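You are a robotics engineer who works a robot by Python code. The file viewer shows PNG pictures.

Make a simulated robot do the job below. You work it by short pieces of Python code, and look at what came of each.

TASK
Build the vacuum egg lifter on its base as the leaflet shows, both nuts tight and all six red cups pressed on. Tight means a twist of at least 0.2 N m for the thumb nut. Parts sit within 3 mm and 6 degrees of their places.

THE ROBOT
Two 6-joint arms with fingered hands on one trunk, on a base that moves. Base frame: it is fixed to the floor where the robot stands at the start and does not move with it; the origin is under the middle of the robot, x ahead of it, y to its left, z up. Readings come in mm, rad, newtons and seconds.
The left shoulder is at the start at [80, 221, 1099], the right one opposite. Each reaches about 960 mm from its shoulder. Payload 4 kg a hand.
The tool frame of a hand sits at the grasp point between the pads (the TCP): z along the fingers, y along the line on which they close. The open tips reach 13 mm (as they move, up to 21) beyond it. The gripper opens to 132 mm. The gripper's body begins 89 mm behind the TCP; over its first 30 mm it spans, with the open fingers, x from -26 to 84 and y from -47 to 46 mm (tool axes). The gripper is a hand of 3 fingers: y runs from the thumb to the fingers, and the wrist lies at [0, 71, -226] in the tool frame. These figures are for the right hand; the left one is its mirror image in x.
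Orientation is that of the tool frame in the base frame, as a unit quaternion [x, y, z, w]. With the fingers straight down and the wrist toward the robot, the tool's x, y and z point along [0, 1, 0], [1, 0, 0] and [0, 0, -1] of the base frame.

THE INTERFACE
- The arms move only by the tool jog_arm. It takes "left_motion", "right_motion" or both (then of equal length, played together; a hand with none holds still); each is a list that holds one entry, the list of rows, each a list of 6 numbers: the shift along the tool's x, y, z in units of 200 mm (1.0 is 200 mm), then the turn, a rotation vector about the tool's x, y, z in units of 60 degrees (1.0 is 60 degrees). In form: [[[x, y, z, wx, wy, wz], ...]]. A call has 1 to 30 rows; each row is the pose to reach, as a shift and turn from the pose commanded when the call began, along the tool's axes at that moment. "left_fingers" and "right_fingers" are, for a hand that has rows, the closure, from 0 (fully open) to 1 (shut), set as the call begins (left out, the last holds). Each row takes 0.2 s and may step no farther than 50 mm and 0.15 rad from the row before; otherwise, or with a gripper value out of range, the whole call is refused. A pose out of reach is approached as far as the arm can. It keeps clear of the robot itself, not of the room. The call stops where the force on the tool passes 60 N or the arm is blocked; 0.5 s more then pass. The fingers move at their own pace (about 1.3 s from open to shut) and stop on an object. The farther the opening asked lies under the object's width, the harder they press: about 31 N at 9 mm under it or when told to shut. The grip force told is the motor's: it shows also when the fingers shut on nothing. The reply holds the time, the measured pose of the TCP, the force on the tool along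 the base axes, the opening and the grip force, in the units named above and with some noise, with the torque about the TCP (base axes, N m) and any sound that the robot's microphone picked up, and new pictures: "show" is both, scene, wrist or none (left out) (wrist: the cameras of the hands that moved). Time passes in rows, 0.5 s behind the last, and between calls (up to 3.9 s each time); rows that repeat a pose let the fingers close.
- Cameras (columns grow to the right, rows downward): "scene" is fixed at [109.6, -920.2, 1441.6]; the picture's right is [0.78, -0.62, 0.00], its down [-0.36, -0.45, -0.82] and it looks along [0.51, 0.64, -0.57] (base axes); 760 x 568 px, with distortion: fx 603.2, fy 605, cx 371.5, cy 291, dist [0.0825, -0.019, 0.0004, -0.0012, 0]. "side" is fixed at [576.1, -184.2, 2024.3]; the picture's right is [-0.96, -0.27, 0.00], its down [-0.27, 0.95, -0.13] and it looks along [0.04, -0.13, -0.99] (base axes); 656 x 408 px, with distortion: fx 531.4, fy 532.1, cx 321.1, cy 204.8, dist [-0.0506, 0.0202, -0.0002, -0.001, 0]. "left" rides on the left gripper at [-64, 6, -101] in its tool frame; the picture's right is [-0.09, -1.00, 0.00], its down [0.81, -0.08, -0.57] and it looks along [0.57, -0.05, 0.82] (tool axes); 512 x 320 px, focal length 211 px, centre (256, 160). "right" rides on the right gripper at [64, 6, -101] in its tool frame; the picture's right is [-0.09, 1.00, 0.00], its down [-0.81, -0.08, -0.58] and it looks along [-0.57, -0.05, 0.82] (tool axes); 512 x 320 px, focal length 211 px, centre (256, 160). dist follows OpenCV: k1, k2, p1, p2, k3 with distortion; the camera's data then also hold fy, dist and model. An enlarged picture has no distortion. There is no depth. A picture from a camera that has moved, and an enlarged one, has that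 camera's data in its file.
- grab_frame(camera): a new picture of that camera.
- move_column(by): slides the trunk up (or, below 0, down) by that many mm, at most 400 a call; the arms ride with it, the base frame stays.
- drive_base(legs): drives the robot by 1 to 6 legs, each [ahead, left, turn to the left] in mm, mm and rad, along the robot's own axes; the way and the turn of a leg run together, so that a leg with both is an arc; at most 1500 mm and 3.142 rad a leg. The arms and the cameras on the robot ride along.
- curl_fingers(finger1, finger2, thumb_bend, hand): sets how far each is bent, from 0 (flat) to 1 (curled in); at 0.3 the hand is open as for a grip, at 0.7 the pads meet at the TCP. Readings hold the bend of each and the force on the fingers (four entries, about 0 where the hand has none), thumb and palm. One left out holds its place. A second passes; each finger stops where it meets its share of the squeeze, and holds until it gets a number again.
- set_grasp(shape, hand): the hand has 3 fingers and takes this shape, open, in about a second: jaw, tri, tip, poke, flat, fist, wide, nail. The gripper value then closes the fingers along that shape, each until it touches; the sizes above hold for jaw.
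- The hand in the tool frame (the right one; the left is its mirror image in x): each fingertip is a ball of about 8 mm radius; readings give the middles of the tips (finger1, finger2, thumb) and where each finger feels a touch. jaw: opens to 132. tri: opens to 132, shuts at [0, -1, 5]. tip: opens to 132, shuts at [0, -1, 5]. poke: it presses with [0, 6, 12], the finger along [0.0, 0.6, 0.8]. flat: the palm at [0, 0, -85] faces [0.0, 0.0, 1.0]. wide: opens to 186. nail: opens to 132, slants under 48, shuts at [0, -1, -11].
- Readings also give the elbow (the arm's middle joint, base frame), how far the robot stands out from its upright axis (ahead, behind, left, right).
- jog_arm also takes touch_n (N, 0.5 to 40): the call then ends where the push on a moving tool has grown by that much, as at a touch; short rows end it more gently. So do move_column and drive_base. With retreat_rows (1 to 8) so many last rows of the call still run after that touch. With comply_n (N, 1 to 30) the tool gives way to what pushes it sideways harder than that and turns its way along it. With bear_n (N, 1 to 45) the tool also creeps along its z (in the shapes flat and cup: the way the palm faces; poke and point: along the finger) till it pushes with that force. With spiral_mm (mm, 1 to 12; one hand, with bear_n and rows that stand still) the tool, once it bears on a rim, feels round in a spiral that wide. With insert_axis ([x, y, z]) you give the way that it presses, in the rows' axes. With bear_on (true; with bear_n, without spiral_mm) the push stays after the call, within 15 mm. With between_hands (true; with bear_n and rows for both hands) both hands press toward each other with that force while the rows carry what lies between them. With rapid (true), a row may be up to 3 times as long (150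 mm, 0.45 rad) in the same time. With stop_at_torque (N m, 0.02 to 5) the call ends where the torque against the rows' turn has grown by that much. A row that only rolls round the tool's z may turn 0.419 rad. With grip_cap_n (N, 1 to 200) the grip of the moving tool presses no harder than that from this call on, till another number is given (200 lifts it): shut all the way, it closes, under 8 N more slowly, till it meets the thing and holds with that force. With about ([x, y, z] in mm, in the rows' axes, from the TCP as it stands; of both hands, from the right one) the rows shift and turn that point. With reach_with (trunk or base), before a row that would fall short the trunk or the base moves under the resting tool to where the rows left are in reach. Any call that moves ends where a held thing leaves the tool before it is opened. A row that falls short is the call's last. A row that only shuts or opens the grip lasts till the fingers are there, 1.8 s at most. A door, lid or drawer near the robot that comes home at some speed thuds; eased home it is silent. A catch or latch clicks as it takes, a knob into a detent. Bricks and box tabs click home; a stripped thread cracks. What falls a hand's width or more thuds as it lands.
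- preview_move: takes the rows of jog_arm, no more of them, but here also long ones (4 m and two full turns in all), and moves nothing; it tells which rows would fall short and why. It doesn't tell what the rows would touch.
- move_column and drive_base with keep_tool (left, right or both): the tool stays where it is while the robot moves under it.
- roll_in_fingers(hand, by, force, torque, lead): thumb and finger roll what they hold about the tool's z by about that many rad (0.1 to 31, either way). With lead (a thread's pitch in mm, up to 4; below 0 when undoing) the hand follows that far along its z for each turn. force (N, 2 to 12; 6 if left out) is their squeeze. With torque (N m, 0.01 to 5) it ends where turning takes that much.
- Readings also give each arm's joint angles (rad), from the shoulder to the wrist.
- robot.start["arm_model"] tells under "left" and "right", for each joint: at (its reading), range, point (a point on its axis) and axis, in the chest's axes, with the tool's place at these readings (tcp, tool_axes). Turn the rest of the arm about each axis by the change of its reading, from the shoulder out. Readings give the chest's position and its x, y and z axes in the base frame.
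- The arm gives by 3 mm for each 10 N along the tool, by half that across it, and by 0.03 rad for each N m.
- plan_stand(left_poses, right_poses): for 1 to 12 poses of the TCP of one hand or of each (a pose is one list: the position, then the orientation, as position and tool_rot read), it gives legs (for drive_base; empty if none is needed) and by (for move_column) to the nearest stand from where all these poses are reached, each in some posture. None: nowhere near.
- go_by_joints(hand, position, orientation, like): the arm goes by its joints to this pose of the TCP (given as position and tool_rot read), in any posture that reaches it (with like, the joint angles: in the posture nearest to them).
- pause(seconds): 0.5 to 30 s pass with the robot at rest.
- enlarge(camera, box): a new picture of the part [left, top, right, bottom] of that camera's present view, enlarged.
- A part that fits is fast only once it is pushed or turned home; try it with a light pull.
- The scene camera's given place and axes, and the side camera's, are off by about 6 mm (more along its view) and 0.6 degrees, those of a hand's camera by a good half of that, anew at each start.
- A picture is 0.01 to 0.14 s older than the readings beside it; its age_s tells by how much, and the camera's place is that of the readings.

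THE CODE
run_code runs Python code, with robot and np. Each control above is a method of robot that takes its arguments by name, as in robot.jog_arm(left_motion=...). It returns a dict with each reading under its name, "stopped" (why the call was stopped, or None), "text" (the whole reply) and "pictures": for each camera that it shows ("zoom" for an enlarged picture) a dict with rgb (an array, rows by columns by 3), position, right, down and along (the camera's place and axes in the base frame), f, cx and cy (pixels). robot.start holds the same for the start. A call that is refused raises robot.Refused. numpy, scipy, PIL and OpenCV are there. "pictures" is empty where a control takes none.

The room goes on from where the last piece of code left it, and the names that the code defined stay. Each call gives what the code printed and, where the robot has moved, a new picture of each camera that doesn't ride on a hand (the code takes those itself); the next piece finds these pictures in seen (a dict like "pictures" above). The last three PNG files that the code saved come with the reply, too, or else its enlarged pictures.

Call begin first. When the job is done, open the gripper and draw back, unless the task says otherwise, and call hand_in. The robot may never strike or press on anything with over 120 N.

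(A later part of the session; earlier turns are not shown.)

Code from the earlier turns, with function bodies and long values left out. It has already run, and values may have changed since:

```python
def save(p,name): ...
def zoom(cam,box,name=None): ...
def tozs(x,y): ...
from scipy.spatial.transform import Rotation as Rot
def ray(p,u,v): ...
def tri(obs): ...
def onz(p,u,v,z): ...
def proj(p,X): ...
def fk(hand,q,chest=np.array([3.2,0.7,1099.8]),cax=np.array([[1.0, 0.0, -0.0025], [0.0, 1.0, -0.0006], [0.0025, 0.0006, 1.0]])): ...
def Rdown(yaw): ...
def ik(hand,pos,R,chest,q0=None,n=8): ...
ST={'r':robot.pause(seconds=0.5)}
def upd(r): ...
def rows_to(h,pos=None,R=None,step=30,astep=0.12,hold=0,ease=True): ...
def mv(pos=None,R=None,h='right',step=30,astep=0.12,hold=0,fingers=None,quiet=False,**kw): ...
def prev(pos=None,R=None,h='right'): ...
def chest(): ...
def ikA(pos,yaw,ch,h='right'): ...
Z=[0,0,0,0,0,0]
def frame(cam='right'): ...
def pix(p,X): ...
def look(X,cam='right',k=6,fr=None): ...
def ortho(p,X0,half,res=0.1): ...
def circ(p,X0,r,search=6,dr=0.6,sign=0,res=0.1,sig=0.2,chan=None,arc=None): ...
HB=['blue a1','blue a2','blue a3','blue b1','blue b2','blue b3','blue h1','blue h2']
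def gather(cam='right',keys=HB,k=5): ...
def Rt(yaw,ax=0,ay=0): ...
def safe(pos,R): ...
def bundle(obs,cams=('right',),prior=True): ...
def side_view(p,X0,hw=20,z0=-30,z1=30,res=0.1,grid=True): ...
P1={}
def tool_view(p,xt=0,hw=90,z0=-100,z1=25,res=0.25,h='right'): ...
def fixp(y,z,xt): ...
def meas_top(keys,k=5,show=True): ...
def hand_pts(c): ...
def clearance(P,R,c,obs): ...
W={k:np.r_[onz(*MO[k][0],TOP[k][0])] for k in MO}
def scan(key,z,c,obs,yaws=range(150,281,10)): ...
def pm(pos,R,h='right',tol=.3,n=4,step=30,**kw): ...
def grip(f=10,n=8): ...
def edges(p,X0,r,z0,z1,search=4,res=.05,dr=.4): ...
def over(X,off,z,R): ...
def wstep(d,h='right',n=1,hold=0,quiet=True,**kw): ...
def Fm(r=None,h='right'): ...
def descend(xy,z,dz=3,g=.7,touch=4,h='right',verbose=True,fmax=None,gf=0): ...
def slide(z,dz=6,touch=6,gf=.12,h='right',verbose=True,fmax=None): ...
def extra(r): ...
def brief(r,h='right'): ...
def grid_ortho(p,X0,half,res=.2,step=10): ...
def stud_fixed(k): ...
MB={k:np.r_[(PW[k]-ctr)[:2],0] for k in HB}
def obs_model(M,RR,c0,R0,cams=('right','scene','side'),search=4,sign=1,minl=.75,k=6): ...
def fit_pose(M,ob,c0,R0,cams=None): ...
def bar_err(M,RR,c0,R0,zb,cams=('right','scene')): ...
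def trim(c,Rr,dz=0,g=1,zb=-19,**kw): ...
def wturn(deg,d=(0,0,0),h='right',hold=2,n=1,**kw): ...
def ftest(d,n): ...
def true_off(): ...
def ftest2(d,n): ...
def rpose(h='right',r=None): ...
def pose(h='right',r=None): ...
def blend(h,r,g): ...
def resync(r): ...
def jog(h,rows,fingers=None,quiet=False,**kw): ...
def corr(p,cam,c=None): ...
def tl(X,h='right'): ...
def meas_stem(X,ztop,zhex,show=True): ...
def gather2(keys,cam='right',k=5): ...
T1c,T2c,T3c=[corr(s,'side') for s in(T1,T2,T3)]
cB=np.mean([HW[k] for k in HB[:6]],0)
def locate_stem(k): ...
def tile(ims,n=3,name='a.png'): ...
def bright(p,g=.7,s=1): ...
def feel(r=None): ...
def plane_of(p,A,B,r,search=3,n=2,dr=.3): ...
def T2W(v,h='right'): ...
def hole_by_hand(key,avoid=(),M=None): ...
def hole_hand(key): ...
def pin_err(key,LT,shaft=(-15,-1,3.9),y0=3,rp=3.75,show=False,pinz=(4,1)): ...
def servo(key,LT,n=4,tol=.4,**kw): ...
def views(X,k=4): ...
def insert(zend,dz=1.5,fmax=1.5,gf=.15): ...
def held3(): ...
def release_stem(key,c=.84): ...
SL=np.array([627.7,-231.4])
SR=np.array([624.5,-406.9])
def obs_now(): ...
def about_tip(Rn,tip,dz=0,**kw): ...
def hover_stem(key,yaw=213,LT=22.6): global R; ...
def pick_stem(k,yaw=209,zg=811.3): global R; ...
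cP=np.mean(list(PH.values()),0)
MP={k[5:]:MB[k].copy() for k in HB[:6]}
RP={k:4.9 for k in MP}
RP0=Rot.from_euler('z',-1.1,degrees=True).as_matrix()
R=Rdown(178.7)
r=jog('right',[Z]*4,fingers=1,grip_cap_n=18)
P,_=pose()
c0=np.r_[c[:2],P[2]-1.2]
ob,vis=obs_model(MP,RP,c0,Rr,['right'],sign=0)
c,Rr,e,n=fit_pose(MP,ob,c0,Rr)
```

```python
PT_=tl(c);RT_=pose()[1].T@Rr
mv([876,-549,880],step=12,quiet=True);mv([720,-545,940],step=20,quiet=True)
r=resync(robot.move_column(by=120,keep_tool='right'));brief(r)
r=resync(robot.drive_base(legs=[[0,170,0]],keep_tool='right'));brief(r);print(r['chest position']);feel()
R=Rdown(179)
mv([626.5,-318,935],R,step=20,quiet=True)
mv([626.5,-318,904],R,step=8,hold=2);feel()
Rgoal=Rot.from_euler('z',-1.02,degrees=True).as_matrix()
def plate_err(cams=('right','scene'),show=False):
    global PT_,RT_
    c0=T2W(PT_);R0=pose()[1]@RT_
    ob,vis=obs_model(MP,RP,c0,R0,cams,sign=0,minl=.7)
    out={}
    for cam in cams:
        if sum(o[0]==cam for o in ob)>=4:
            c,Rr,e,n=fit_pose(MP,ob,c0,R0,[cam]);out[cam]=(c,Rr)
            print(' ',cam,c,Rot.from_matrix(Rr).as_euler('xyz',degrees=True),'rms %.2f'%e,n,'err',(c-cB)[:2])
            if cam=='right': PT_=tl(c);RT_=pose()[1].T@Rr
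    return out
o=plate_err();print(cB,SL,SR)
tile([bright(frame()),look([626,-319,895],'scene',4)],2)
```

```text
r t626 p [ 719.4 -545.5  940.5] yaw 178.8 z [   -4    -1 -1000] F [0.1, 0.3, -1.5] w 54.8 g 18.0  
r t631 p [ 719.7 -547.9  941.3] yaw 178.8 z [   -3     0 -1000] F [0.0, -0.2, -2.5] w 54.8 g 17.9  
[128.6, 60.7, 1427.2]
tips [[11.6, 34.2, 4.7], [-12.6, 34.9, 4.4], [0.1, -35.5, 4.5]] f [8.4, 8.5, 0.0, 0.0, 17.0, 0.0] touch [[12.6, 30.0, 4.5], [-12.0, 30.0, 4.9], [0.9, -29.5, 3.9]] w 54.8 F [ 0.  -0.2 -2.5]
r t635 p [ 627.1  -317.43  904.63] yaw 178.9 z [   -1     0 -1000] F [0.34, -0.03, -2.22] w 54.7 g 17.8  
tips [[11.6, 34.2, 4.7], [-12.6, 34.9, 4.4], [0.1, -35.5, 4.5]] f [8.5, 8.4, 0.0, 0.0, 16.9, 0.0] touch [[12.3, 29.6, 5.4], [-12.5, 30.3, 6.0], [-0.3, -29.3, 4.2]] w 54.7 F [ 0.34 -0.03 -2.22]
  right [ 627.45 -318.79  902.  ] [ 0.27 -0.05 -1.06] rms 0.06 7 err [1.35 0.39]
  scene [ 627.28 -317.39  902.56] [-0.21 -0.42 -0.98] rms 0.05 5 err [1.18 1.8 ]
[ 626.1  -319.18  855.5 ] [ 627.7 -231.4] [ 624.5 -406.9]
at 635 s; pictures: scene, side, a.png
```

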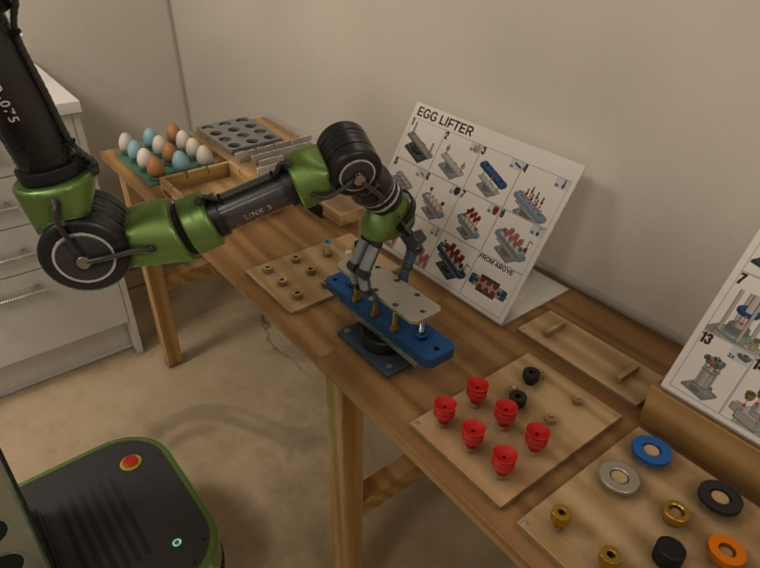

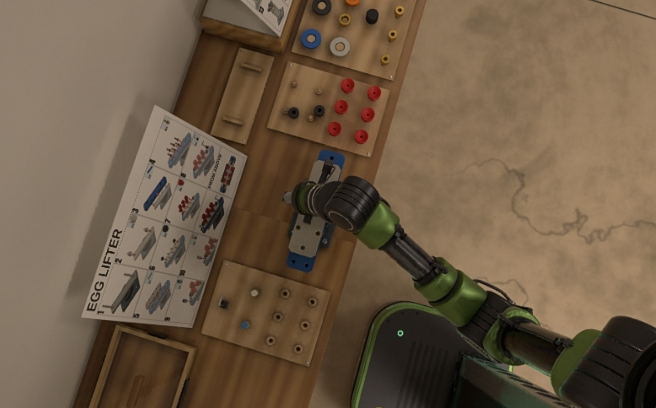

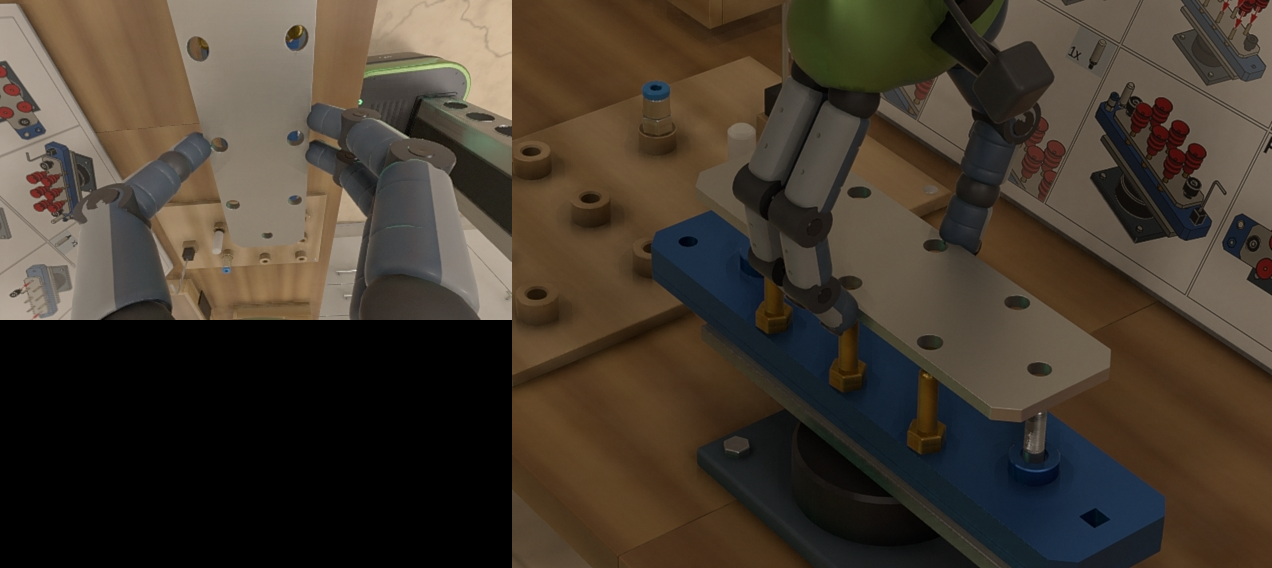

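```python
wstep([-1.1,-.9,-3],hold=2);o=plate_err()
d=cB[:2]-np.mean([v[0][:2] for v in o.values()],0);print(d)
wstep([*(d*.8),-2],hold=3);print(Fm())
wstep([0,0,-2],hold=3);print(pose()[0],Fm(),ST['r']['right_torque'])
o=plate_err()
tile([bright(look(T2W(PT_)+[0,-50,0],k=3)),look([627,-250,895],'side',6),look([626,-340,895],'scene',5)],2)
```

```text
right [ 626.25 -319.17  899.2 ] [ 0.31 -0.08 -1.09] rms 0.07 7 err [0.14 0.01]
  scene [ 627.22 -316.1   898.05] [-0.15 -0.4  -0.98] rms 0.08 6 err [1.11 3.08]
[-0.63 -1.55]
[-0.03 -0.21 -1.65]
[ 625.11 -318.95  897.79] [-0.2   0.06 -1.71] [0.0, 0.0, 0.02]
  right [ 625.82 -320.32  895.24] [ 0.33  0.28 -1.14] rms 0.07 7 err [-0.29 -1.14]
  scene [ 625.67 -318.15  894.72] [-0.11 -0.06 -0.99] rms 0.08 6 err [-0.44  1.03]
at 638 s; pictures: scene, side, a.png
```

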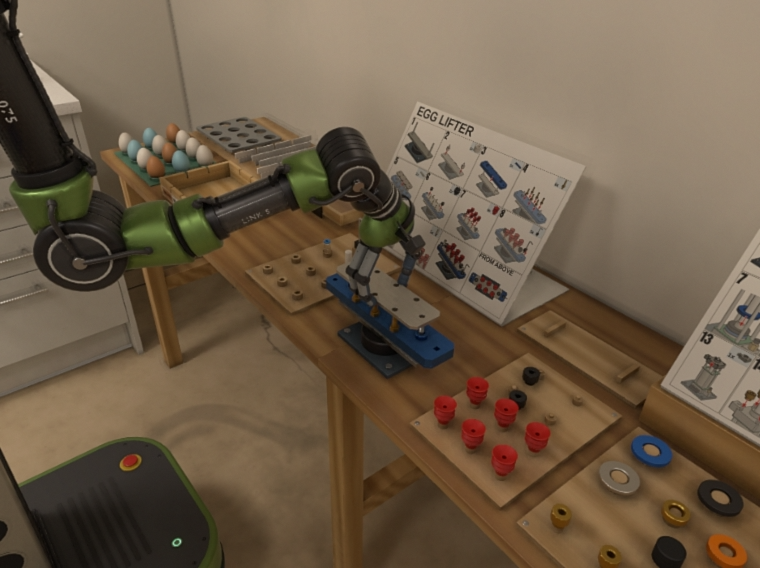

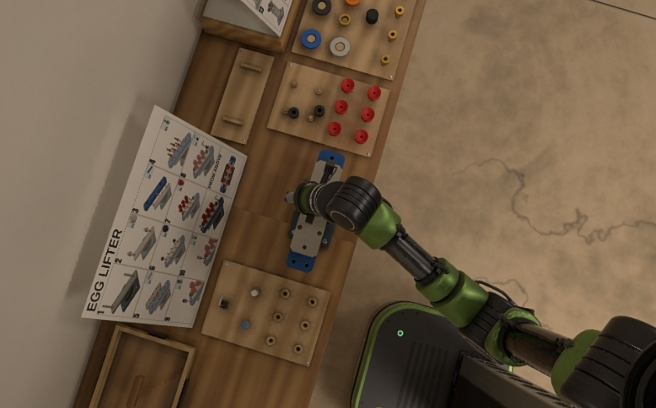

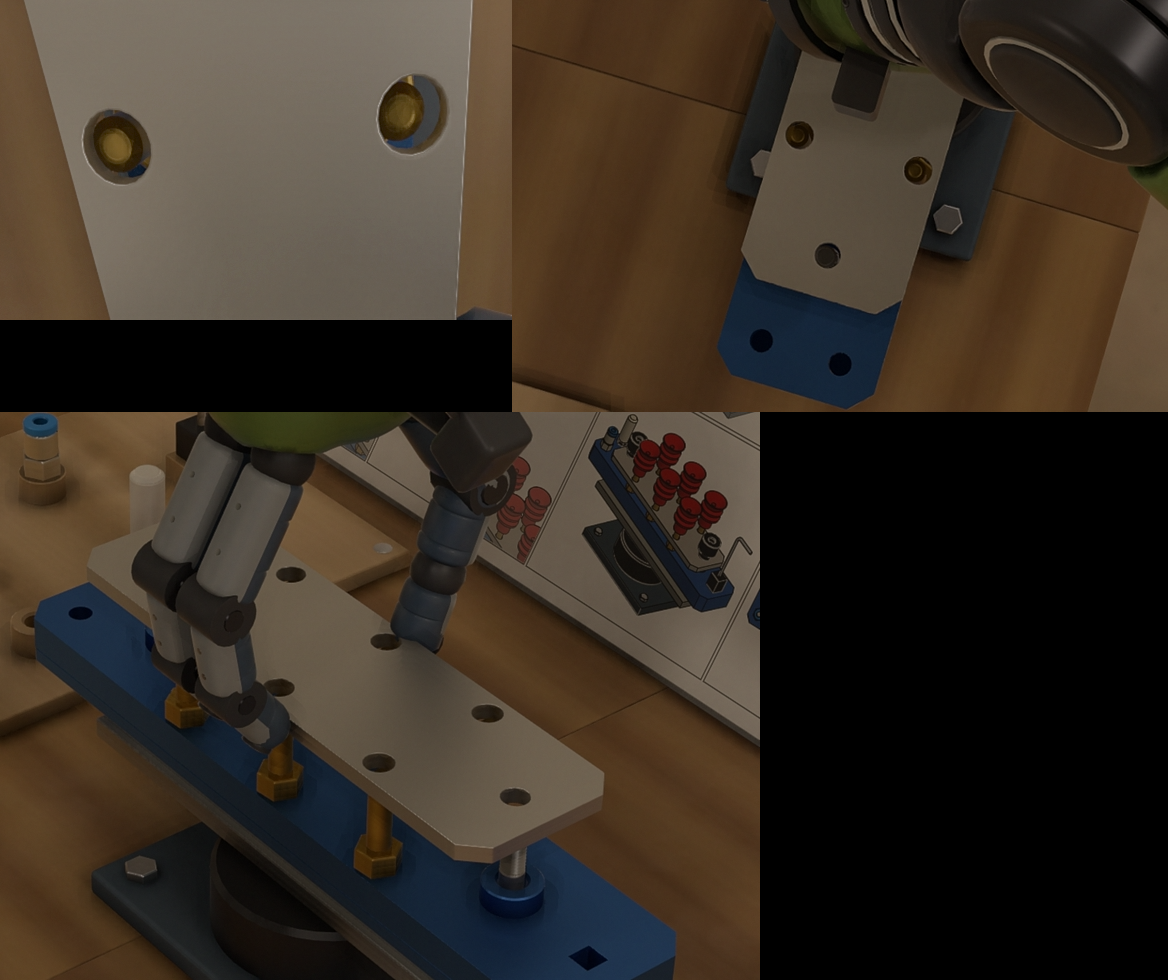

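```python
for i in range(14):
    f=Fm();tq=ST['r']['right_torque'];f2=f[:2] if np.linalg.norm(f[:2])>.6 else np.zeros(2)
    r=wturn([0,0,np.clip(tq[2]*2,-.2,.2) if abs(tq[2])>.05 else 0],[*np.clip(.15*f2,-.6,.6),-2.5],hold=3);P,_=pose()
    print(P,Fm(),r['right_torque'])
    if i%2==1:
        o=plate_err(['right'])
        if 'right' in o and abs(Rot.from_matrix(o['right'][1]).as_euler('xyz',degrees=True)[0])>2: break
    if r['stopped'] or Fm()[2]>1.5 or P[2]<870: break
tile([bright(frame()),look([626,-319,875],'scene',4)],2)
```

```text
[ 624.99 -319.06  895.23] [ 0.17  0.11 -1.78] [-0.01, 0.03, -0.02]
[ 624.77 -319.15  892.55] [ 0.4  -0.17 -1.44] [0.03, 0.01, -0.01]
  right [ 625.67 -320.56  890.  ] [ 0.17  0.43 -1.14] rms 0.05 7 err [-0.43 -1.37]
[ 624.66 -319.    889.8 ] [ 1.22 -0.24 -1.4 ] [-0.02, -0.03, -0.01]
[ 624.63 -318.91  887.16] [ 0.32 -0.06 -1.91] [0.04, -0.01, 0.02]
  right [ 625.62 -320.27  884.86] [-0.08  0.49 -1.23] rms 0.03 4 err [-0.49 -1.09]
[ 624.73 -318.95  884.51] [ 0.95 -0.03 -1.63] [0.02, 0.01, -0.02]
[ 624.87 -318.72  882.05] [ 1.38 -0.24 -1.46] [0.0, -0.02, 0.0]
[ 624.98 -318.8   879.56] [ 0.69 -0.32 -2.12] [0.02, 0.01, -0.01]
[ 624.95 -318.92  876.9 ] [ 0.18 -0.34 -1.7 ] [-0.03, -0.03, -0.02]
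[ 624.78 -318.74  874.52] [ 0.58  0.01 -1.76] [-0.01, -0.04, 0.02]
[ 624.88 -318.77  871.84] [ 0.68  0.11 -0.03] [0.03, 0.02, 0.02]
[ 625.07 -318.76  869.61] [-0.37 -1.2   2.9 ] [-0.01, -0.02, 0.04]
at 648 s; pictures: scene, side, a.png
```

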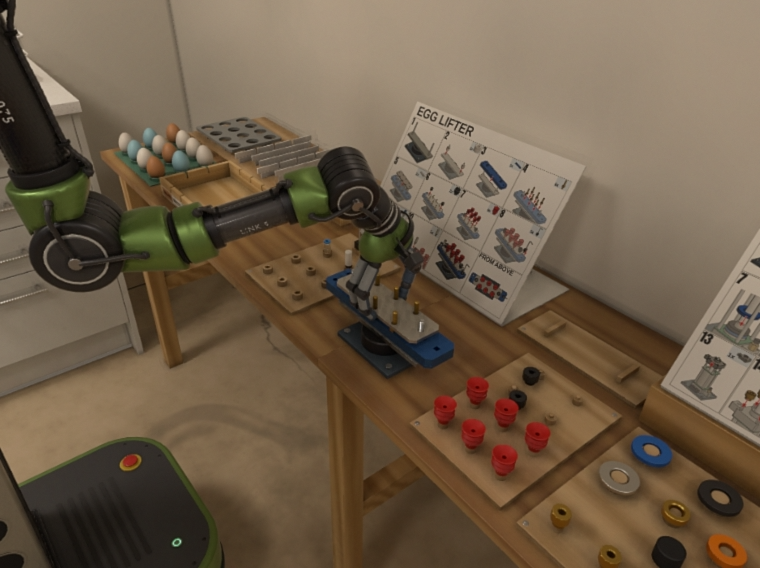

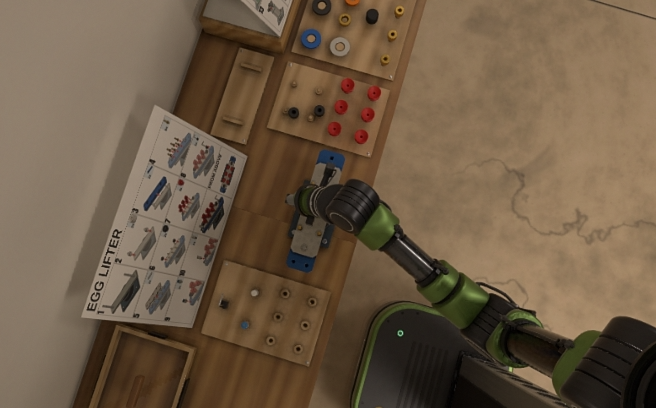

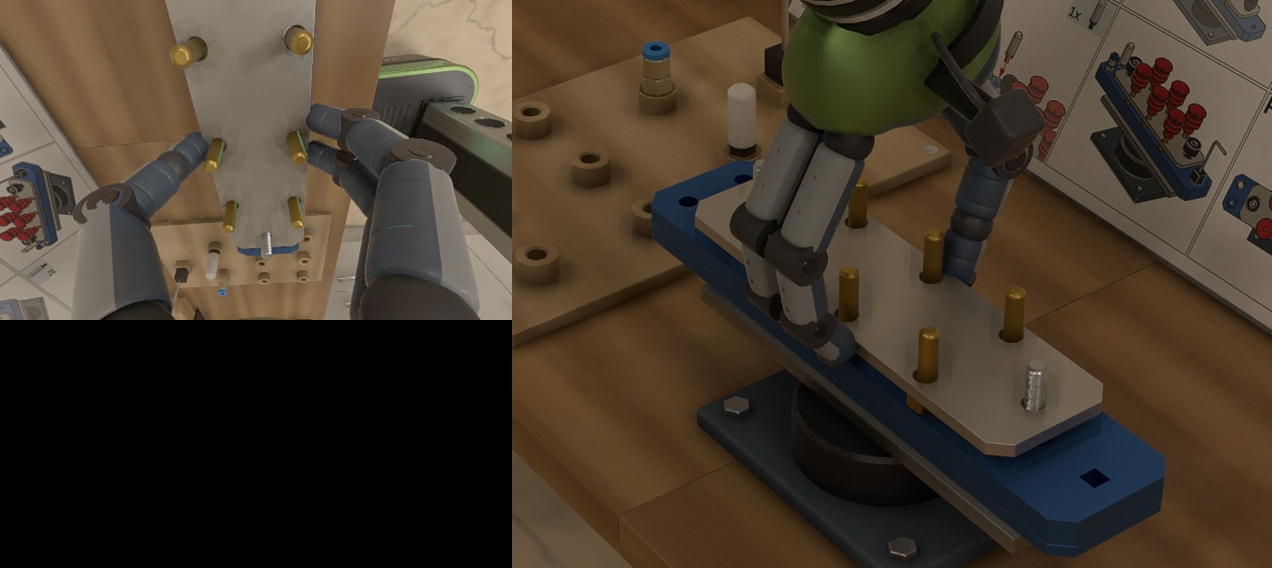

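```python
wstep([0,0,2]);jog('right',[Z]*3,fingers=.45,quiet=True)
P,_=pose();mv([P[0],P[1],935],step=15,quiet=True)
mv([680,-480,950],Rdown(200),fingers=.3,quiet=True)
r=resync(robot.drive_base(legs=[[0,-170,0]],keep_tool='right'));print(r['chest position'])
for k in('nut1','nut2'): W[k]=np.r_[P1[k][:2]+[.5,-1],811]
for i in range(1,7): W['cup%d'%i]=np.r_[P1['cup%d'%i][:2],826]
OB2={k:(W[k][0],W[k][1],15.6,832) for k in W if k.startswith('cup')}
OB2.update({k:(W[k][0],W[k][1],12.7,811) for k in('nut1','nut2')})
for nm,uv in [('peg1',(264,235)),('peg2',(345,258)),('peg3',(292,146))]:
    X=onz(T3c,*uv,803)+[.5,-1,0];OB2[nm]=(X[0],X[1],7.8,800.5);OB2[nm+'t']=(X[0],X[1],3,805.5)
scan('nut1',810,.76,OB2,range(170,281,10));print();scan('nut2',810,.76,OB2,range(170,281,10))
X=np.r_[SR,880]
tile([side_view(look(X,'scene'),X,30,-35,20),look([626,-319,875],'scene',4)],2)
```

```text
[126.6, -102.0, 1425.4]
170 (np.float64(-7.2), 'peg1t') [ 1.16 -0.85  2.84]
180 (np.float64(-8.0), 'peg1t') [ 1.14 -0.9   2.59]
190 (np.float64(-5.8), 'peg1t') [ 1.11 -0.97  2.36]
200 (np.float64(-2.8), 'peg1') [ 1.07 -1.05  2.15]
210 (np.float64(-0.9), 'peg1') [ 1.02 -1.14  1.97]
220 (np.float64(1.3), 'peg2') [ 0.95 -1.23  1.79]
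230 (np.float64(4.1), 'peg2') [ 0.87 -1.32  1.63]
240 (np.float64(7.9), 'peg2') [ 0.78 -1.41  1.47]
250 (np.float64(11.6), 'peg1') [ 0.67 -1.48  1.31]
260 (np.float64(12.3), 'peg1') [ 0.52 -1.53  1.14]
270 (np.float64(9.0), 'peg1') None
280 (np.float64(5.6), 'peg1') None

170 (np.float64(-11.9), 'cup3') [ 1.35 -0.92  2.74]
180 (np.float64(-14.8), 'cup3') [ 1.33 -0.98  2.51]
190 (np.float64(-13.4), 'cup3') [ 1.3  -1.06  2.3 ]
200 (np.float64(-10.9), 'cup3') [ 1.26 -1.15  2.11]
210 (np.float64(-14.5), 'cup3') [ 1.21 -1.25  1.93]
220 (np.float64(-13.5), 'cup3') [ 1.16 -1.35  1.77]
230 (np.float64(-8.2), 'cup3') [ 1.1  -1.45  1.62]
240 (np.float64(-6.7), 'peg2t') [ 1.03 -1.54  1.47]
250 (np.float64(-2.9), 'peg2') [ 0.96 -1.63  1.32]
260 (np.float64(-1.0), 'peg2') [ 0.89 -1.71  1.17]
270 (np.float64(2.3), 'peg2') [ 0.81 -1.77  1.02]
280 (np.float64(6.0), 'peg2') [ 0.72 -1.83  0.86]
at 657 s; pictures: scene, side, a.png
```

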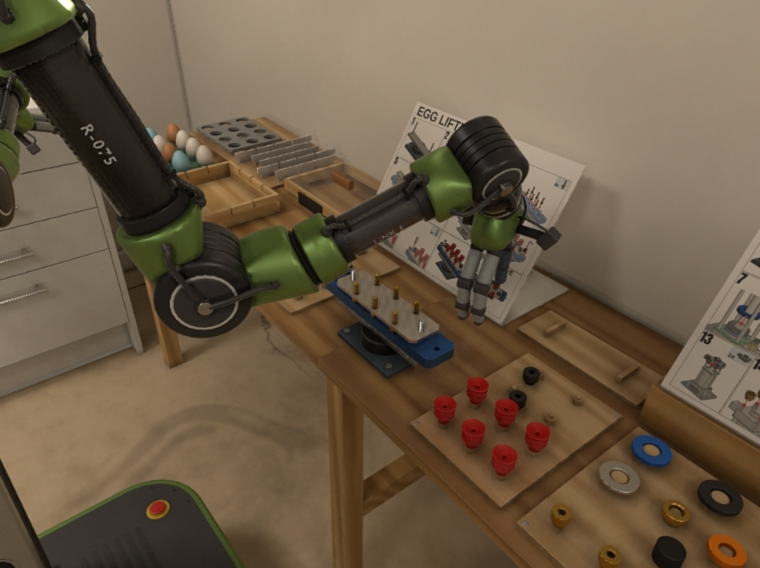

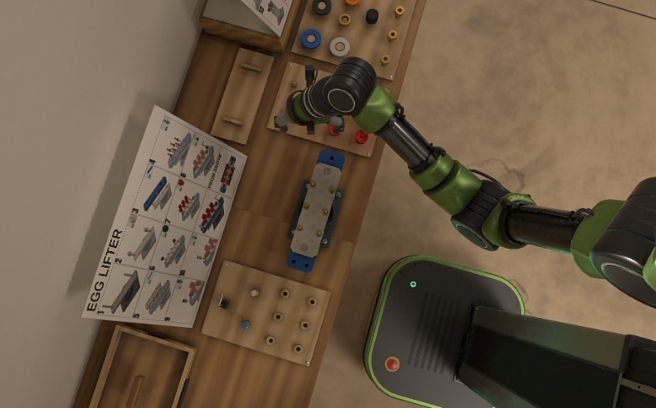

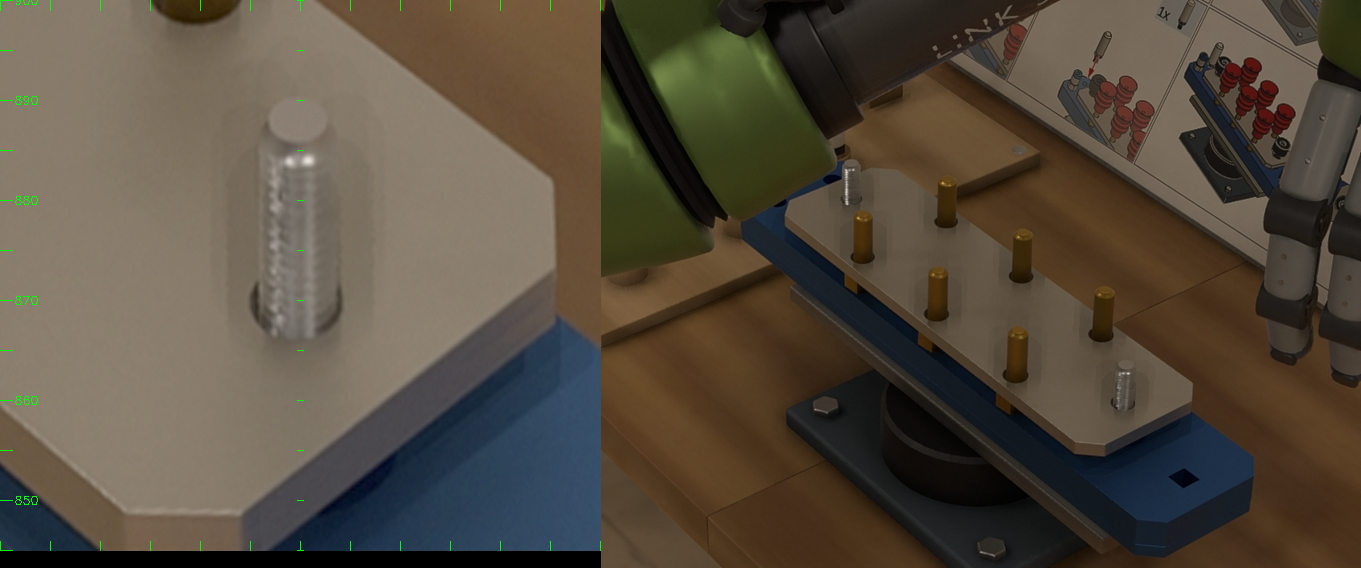

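```python
for cy in(-100,0,100):
  for cz in(1425,1500,1580):
    for nm,s_ in(('L',SL),('R',SR)):
        ok=[y for y in range(140,341,10) if (lambda q:q is not None and q[6]>0)(ikA(np.r_[s_,900],y,np.array([127,cy,cz])))]
        print(cy,cz,nm,(min(ok),max(ok)) if ok else None,end=' | ')
    print()
upd(robot.set_grasp(shape='tip',hand='right'))
R=Rdown(250);k='nut1'
mv(over(W[k],(0,1),900,R),R,fingers=.74,quiet=True)
mv(over(W[k],(0,1),835,R),R,step=12,hold=1)
def meas_nut(X,show=True):
    a=look(X,k=4)
    c=circ(a,X,12.3,3,dr=.5);c2=circ(a,X,5.4,3,dr=.4);c3=circ(a,X-[0,0,1.2],4.2,3,dr=.3,sign=1)
    for q in(c,c2,c3): print('  ',q['X'],tl(q['X']),round(q['r'],2),round(q['inl'],2))
    return a,c,c2,c3
a,c,c2,c3=meas_nut(W[k])
tile([bright(a,.5)]+[bright(q['vis'],.5) for q in(c,c2,c3)],4)
```

```text
-100 1425 L (200, 290) | -100 1425 R (180, 260) | 
-100 1500 L (200, 310) | -100 1500 R (180, 280) | 
-100 1580 L (200, 340) | -100 1580 R (180, 330) | 
0 1425 L (190, 270) | 0 1425 R (170, 250) | 
0 1500 L (190, 290) | 0 1500 R (170, 270) | 
0 1580 L (190, 340) | 0 1580 R (170, 330) | 
100 1425 L (180, 260) | 100 1425 R (160, 250) | 
100 1500 L (180, 280) | 100 1500 R (160, 280) | 
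100 1580 L (170, 340) | 100 1580 R (160, 280) | 
r t662 p [ 742.81 -533.43  834.93] yaw 250.0 z [    1     1 -1000] F [0.5, -0.6, -0.6] w 34.0 g 0.1  
   [ 742.49 -534.29  811.  ] [-0.02  0.94 23.93] 12.56 0.77
   [ 741.49 -534.31  811.  ] [-0.94  1.3  23.93] 5.11 0.53
   [ 741.87 -534.    809.8 ] [-0.7   0.88 25.13] 4.31 1.0
at 662 s; pictures: scene, side, a.png
```

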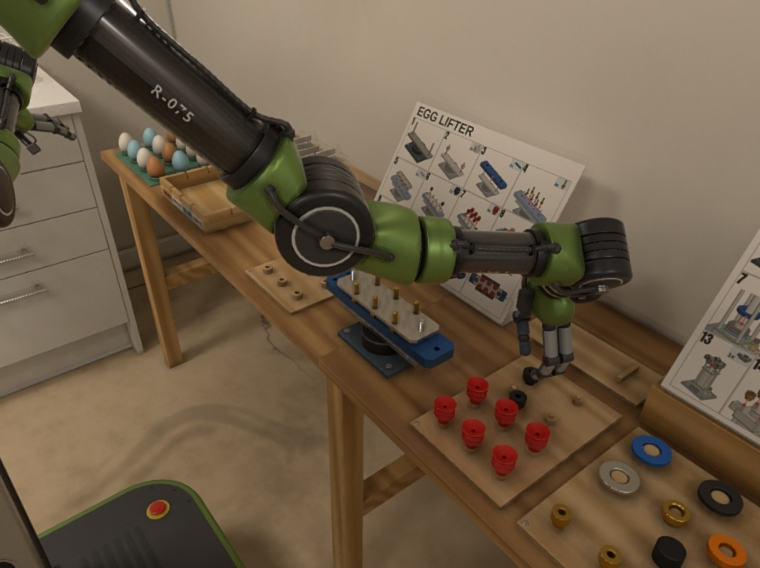

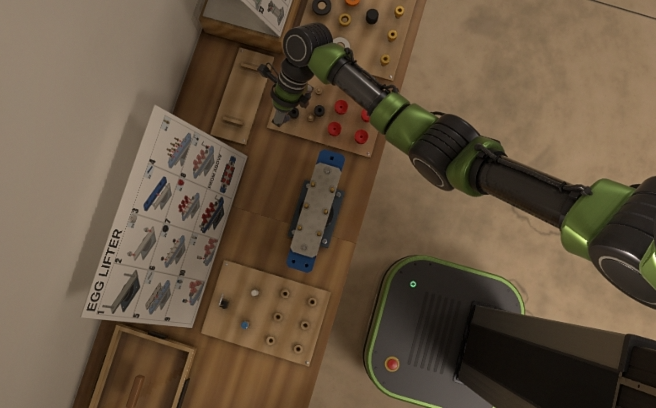

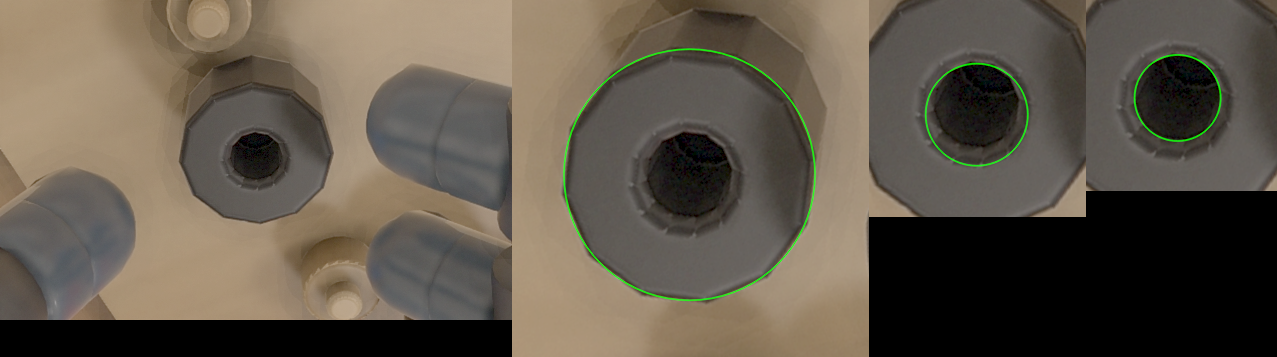

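```python
X=np.array([742.3,-534.2])
mv(over(X,(0,1.2),809.5,R),R,step=7,hold=1,touch_n=4)
zg=pose()[0][2]
r=grip(10,6)
wstep([0,0,15],n=3);wstep([0,0,110],n=4);feel()
def nut_in_hand(zt):
    a=look(T2W([0,1,zt+3]),k=4);c=circ(a,T2W([0,1,zt+1.2]),4.25,3,dr=.3,sign=1);print('nut in hand',tl(c['X']),round(c['r'],2),c['inl']);return a,c
R=Rdown(225)
mv([640,-420,940],R,quiet=True)
r=resync(robot.move_column(by=155,keep_tool='right'));brief(r);print(r['chest position'])
mv(over(SR,(22,1),920,R),R,step=10,hold=1)
a,c=nut_in_hand(zg-811)
b=look(np.r_[SR,884],k=5);cs=circ(b,np.r_[SR,888],2.9,4,dr=.3);print('stud',cs['X'],cs['r'],cs['inl'])
tile([bright(a),bright(b),cs['vis']],3)
```

```text
r t664 p [ 742.78 -533.25  809.3 ] yaw 250.0 z [    1     0 -1000] F [0.2, 0.3, 0.6] w 34.0 g 0.2  
r t666 p [ 742.78 -533.25  809.3 ] yaw 250.0 z [    1     0 -1000] F [0.16, -0.05, -0.05] w 16.3 g 10.0  
[[11.6, 14.0, 4.6], [-11.6, 15.9, 5.0], [0.1, -16.6, 3.2]] [3.5, 4.8, 0.1, 0.0, 8.5, 0.0] [('right_touch', [[6.9, 10.1, 5.2], [-7.7, 12.0, 5.5], [-0.1, -12.1, 4.0]])]
tips [[12.0, 13.4, 5.5], [-11.6, 15.9, 5.0], [0.1, -16.6, 3.2]] f [3.8, 5.0, 0.0, 0.0, 8.1, 0.0] touch [[7.6, 10.3, 5.8], [-7.9, 11.7, 5.3], [0.0, -10.2, 3.5]] w 16.3 F [ 0.   0.3 -0.1]
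r t673 p [ 640.1 -420.7  938.3] yaw 224.8 z [    0     0 -1000] F [0.2, 0.5, -0.9] w 16.4 g 10.1  
[126.8, -103.1, 1579.1]
r t674 p [ 609.13 -389.92  920.4 ] yaw 225.2 z [    0    -2 -1000] F [-0.7, 0.4, 0.3] w 16.4 g 10.5  
nut in hand [-0.38  1.14 -0.5 ] 4.32 0.7777777777777778
stud [ 624.4  -407.84  888.  ] 2.9130761851057527 0.9333333333333333
at 675 s; pictures: scene, side, a.png
```

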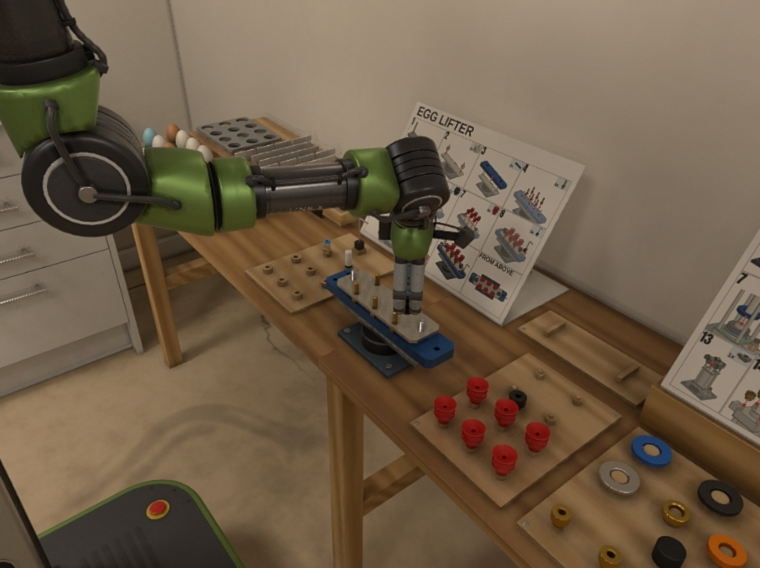

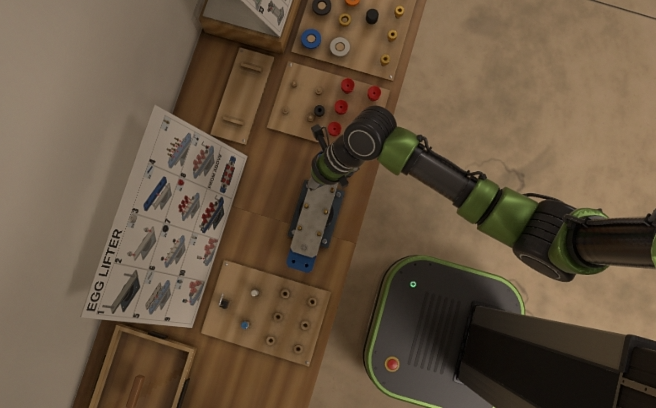

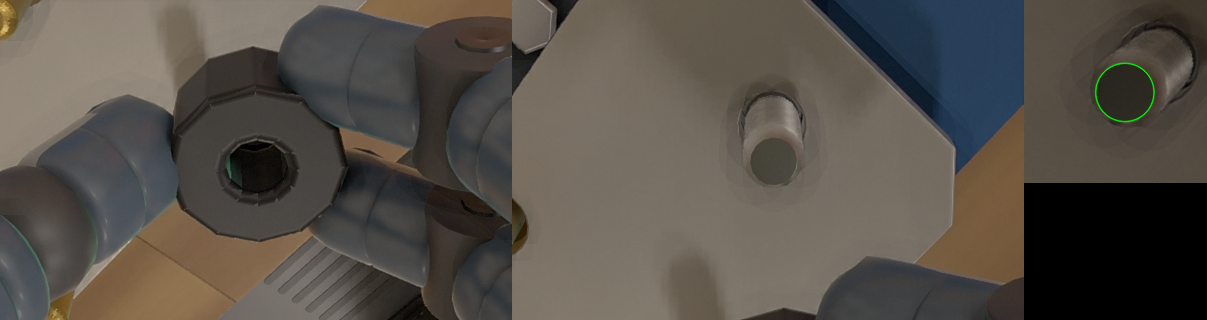

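```python
NO=np.array([-.3,1.1]);SRh=cs['X'][:2].copy()
mv(over(SRh,NO,911.5,R),R,step=10,hold=2)
X=np.r_[SR,890];sc=look(X,'scene')
e1=plane_of(sc,np.r_[SR,872],np.r_[SR,882],4,n=1)
e2=plane_of(sc,T2W([*NO,16]),T2W([*NO,20]),8,n=1,dr=.4)
print('scene lateral: nut - stud',e1['n']@(e2['B']-e1['B']),e1['n'],e2['r'])
a=look(T2W([0,1,12]),k=4)
tile([bright(a),side_view(sc,X,25,-25,30),e1['vis'],e2['vis']],2)
```

```text
r t676 p [ 625.49 -407.22  911.6 ] yaw 225.1 z [   -1    -1 -1000] F [-0.15, -0.08, -0.16] w 16.4 g 9.9  
scene lateral: nut - stud 2.978839010859246 [-0.71  0.71  0.  ] 7.6000000000000005
at 676 s; pictures: scene, side, a.png
```

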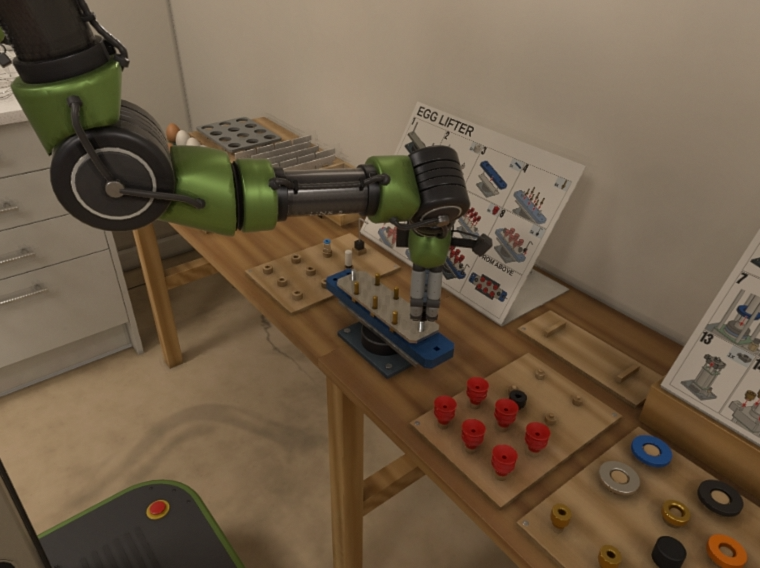

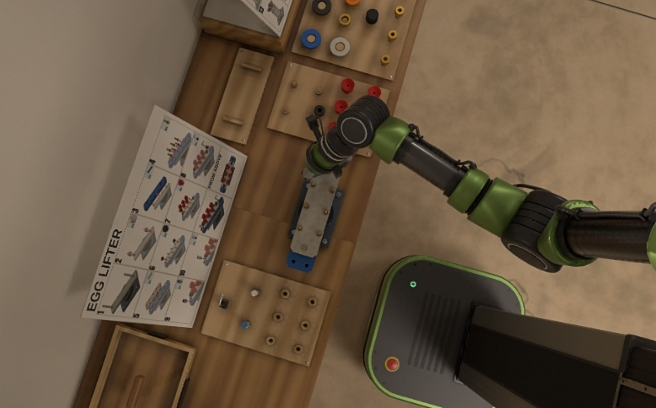

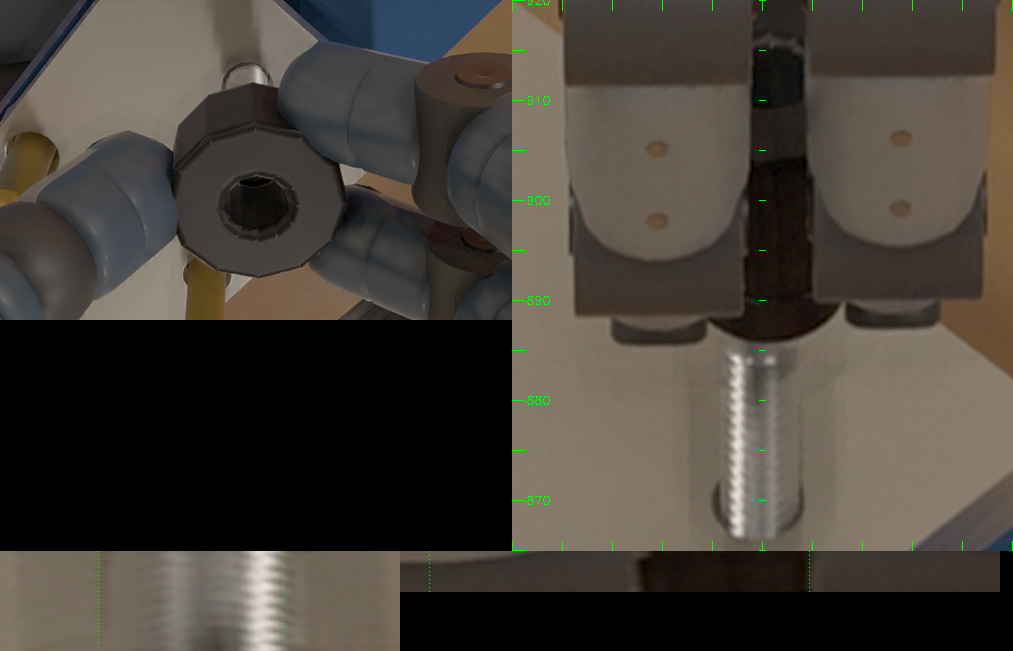

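```python
wstep(R@[-1.2,0,0],hold=1)
ok=insert(889,dz=1.5,fmax=2.5);print(ok);feel()
X=np.r_[SR,890]
tile([bright(look(T2W([0,1,8]),k=4)),side_view(look(X,'scene'),X,25,-25,30)],2)
```

```text
z 910.3 [-0.12  0.15  0.02] 16.4 [3.9, 6.1, 0.0, 0.0, 8.5, 0.0]
  z 908.8 [-0.05 -0.2  -0.21] 16.4 [3.9, 6.0, 0.0, 0.0, 8.5, 0.0]
  z 907.3 [ 0.16 -0.13 -0.5 ] 16.4 [3.8, 6.1, 0.0, 0.0, 8.5, 0.1]
  z 905.9 [ 0.16 -0.44 -0.35] 16.4 [3.8, 6.1, 0.0, 0.0, 8.4, 0.1]
  z 904.4 [ 0.02  0.18 -0.29] 16.2 [2.6, 5.6, 0.0, 0.0, 6.6, 0.1]
  z 902.9 [0.6  0.64 0.47] 16.2 [2.5, 5.3, 0.0, 0.1, 7.0, 0.0]
  z 901.2 [-0.12  0.    0.23] 16.2 [2.6, 5.4, 0.0, 0.0, 6.5, 0.1]
  z 899.7 [0.51 0.56 0.02] 16.2 [2.7, 5.1, 0.1, 0.0, 6.9, 0.0]
  z 898.2 [-0.14  0.28 -0.35] 16.2 [2.9, 5.3, 0.0, 0.1, 6.6, 0.0]
  z 896.8 [0.15 0.35 0.33] 16.2 [2.7, 5.4, 0.0, 0.0, 6.7, 0.1]
  z 895.2 [-0.06  0.51 -1.27] 17.9 [3.1, 5.2, 0.0, 0.1, 6.7, 0.0]
  z 894.0 [-0.27  0.17  0.77] 16.6 [3.6, 5.5, 0.0, 0.0, 6.3, 0.0]
  z 892.9 [-0.25  0.45  3.7 ] 16.1 [4.5, 6.4, 0.0, 0.1, 9.2, 0.1]
False
tips [[12.2, 14.9, 4.4], [-11.8, 14.9, 5.2], [-0.5, -17.4, 4.2]] f [4.5, 6.4, 0.0, 0.1, 9.2, 0.1] touch [[8.4, 10.3, 4.6], [-8.1, 11.2, 5.0], [0.0, -9.7, 4.4]] w 16.1 F [-0.25  0.45  3.7 ]
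at 688 s; pictures: scene, side, a.png
```

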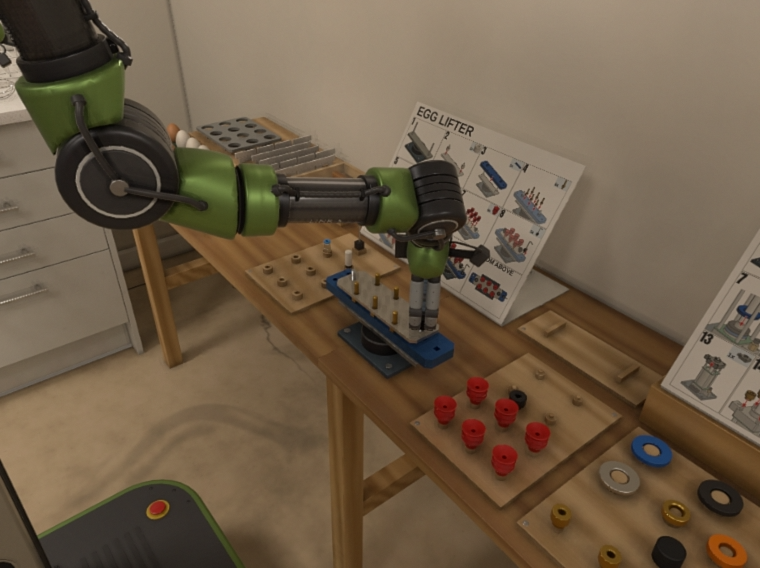

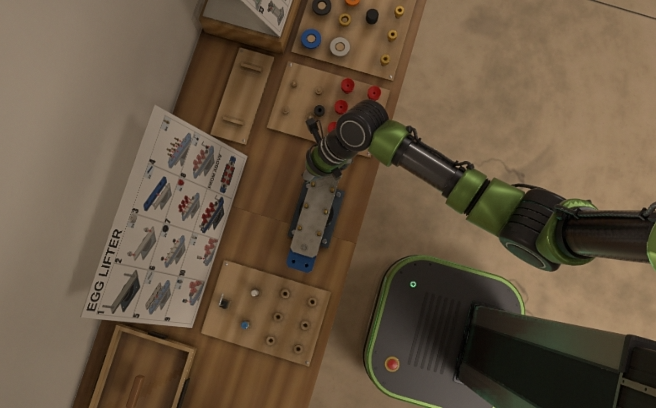

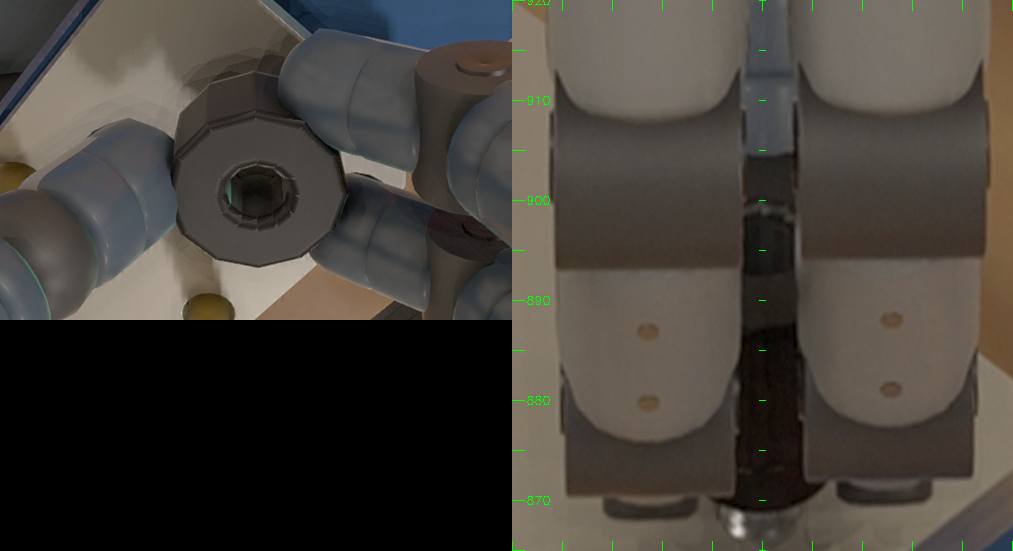

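```python
r=resync(robot.roll_in_fingers(hand='right',by=2.0,force=6,lead=1.25,torque=0.15));brief(r);feel();print(r['text'][-700:])
X=np.r_[SR,890]
tile([bright(look(T2W([0,1,8]),k=4)),side_view(look(X,'scene'),X,25,-25,30)],2)
```

```text
r t709 p [ 624.7 -406.5  892.7] yaw 231.7 z [    2    -1 -1000] F [0.11, -0.21, -0.26] w 26.7 g 0.1  fingers rolled: 2.007 | strokes: 3
tips [[12.2, 21.3, 6.1], [-11.8, 20.2, 5.2], [-0.3, -21.5, 3.5]] f [0.1, 0.0, 0.0, 0.0, 0.0, 0.0] touch None w 26.7 F [ 0.11 -0.21 -0.26]
.7, 0.1, -0.8]
right_mean force: [0.11, -0.21, -0.26]
right_torque: [-0.01, -0.02, -0.01]
right_width: 26.7
right_gripper_force: 0.1
right_shape: tip
right_bend: [0.62, 0.62, 0.62]
right_finger forces: [0.1, 0.0, 0.0, 0.0, 0.0, 0.0]
right_fingertips: [[12.2, 21.3, 6.1], [-11.8, 20.2, 5.2], [-0.3, -21.5, 3.5]]
right_joint angles: [0.349, 0.079, 0.0, 1.339, 0.7, -1.248, 1.714]
right_elbow: [268.9, -346.2, 1210.3]
trunk travel left (down, up): [-832.0, 8.0]
robot x, y, heading: [124.5, -104.7, -0.003]
stands out: [573.0, 290.0, 568.0, 424.0]
chest position: [126.8, -103.1, 1579.1]
chest axes: [[1.0, -0.003, -0.0012], [0.003, 1.0, 0.0001], [0.0012, -0.0001, 1.0]]
fingers rolled: 2.007
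strokes: 3
at 709 s; pictures: scene, side, a.png
```

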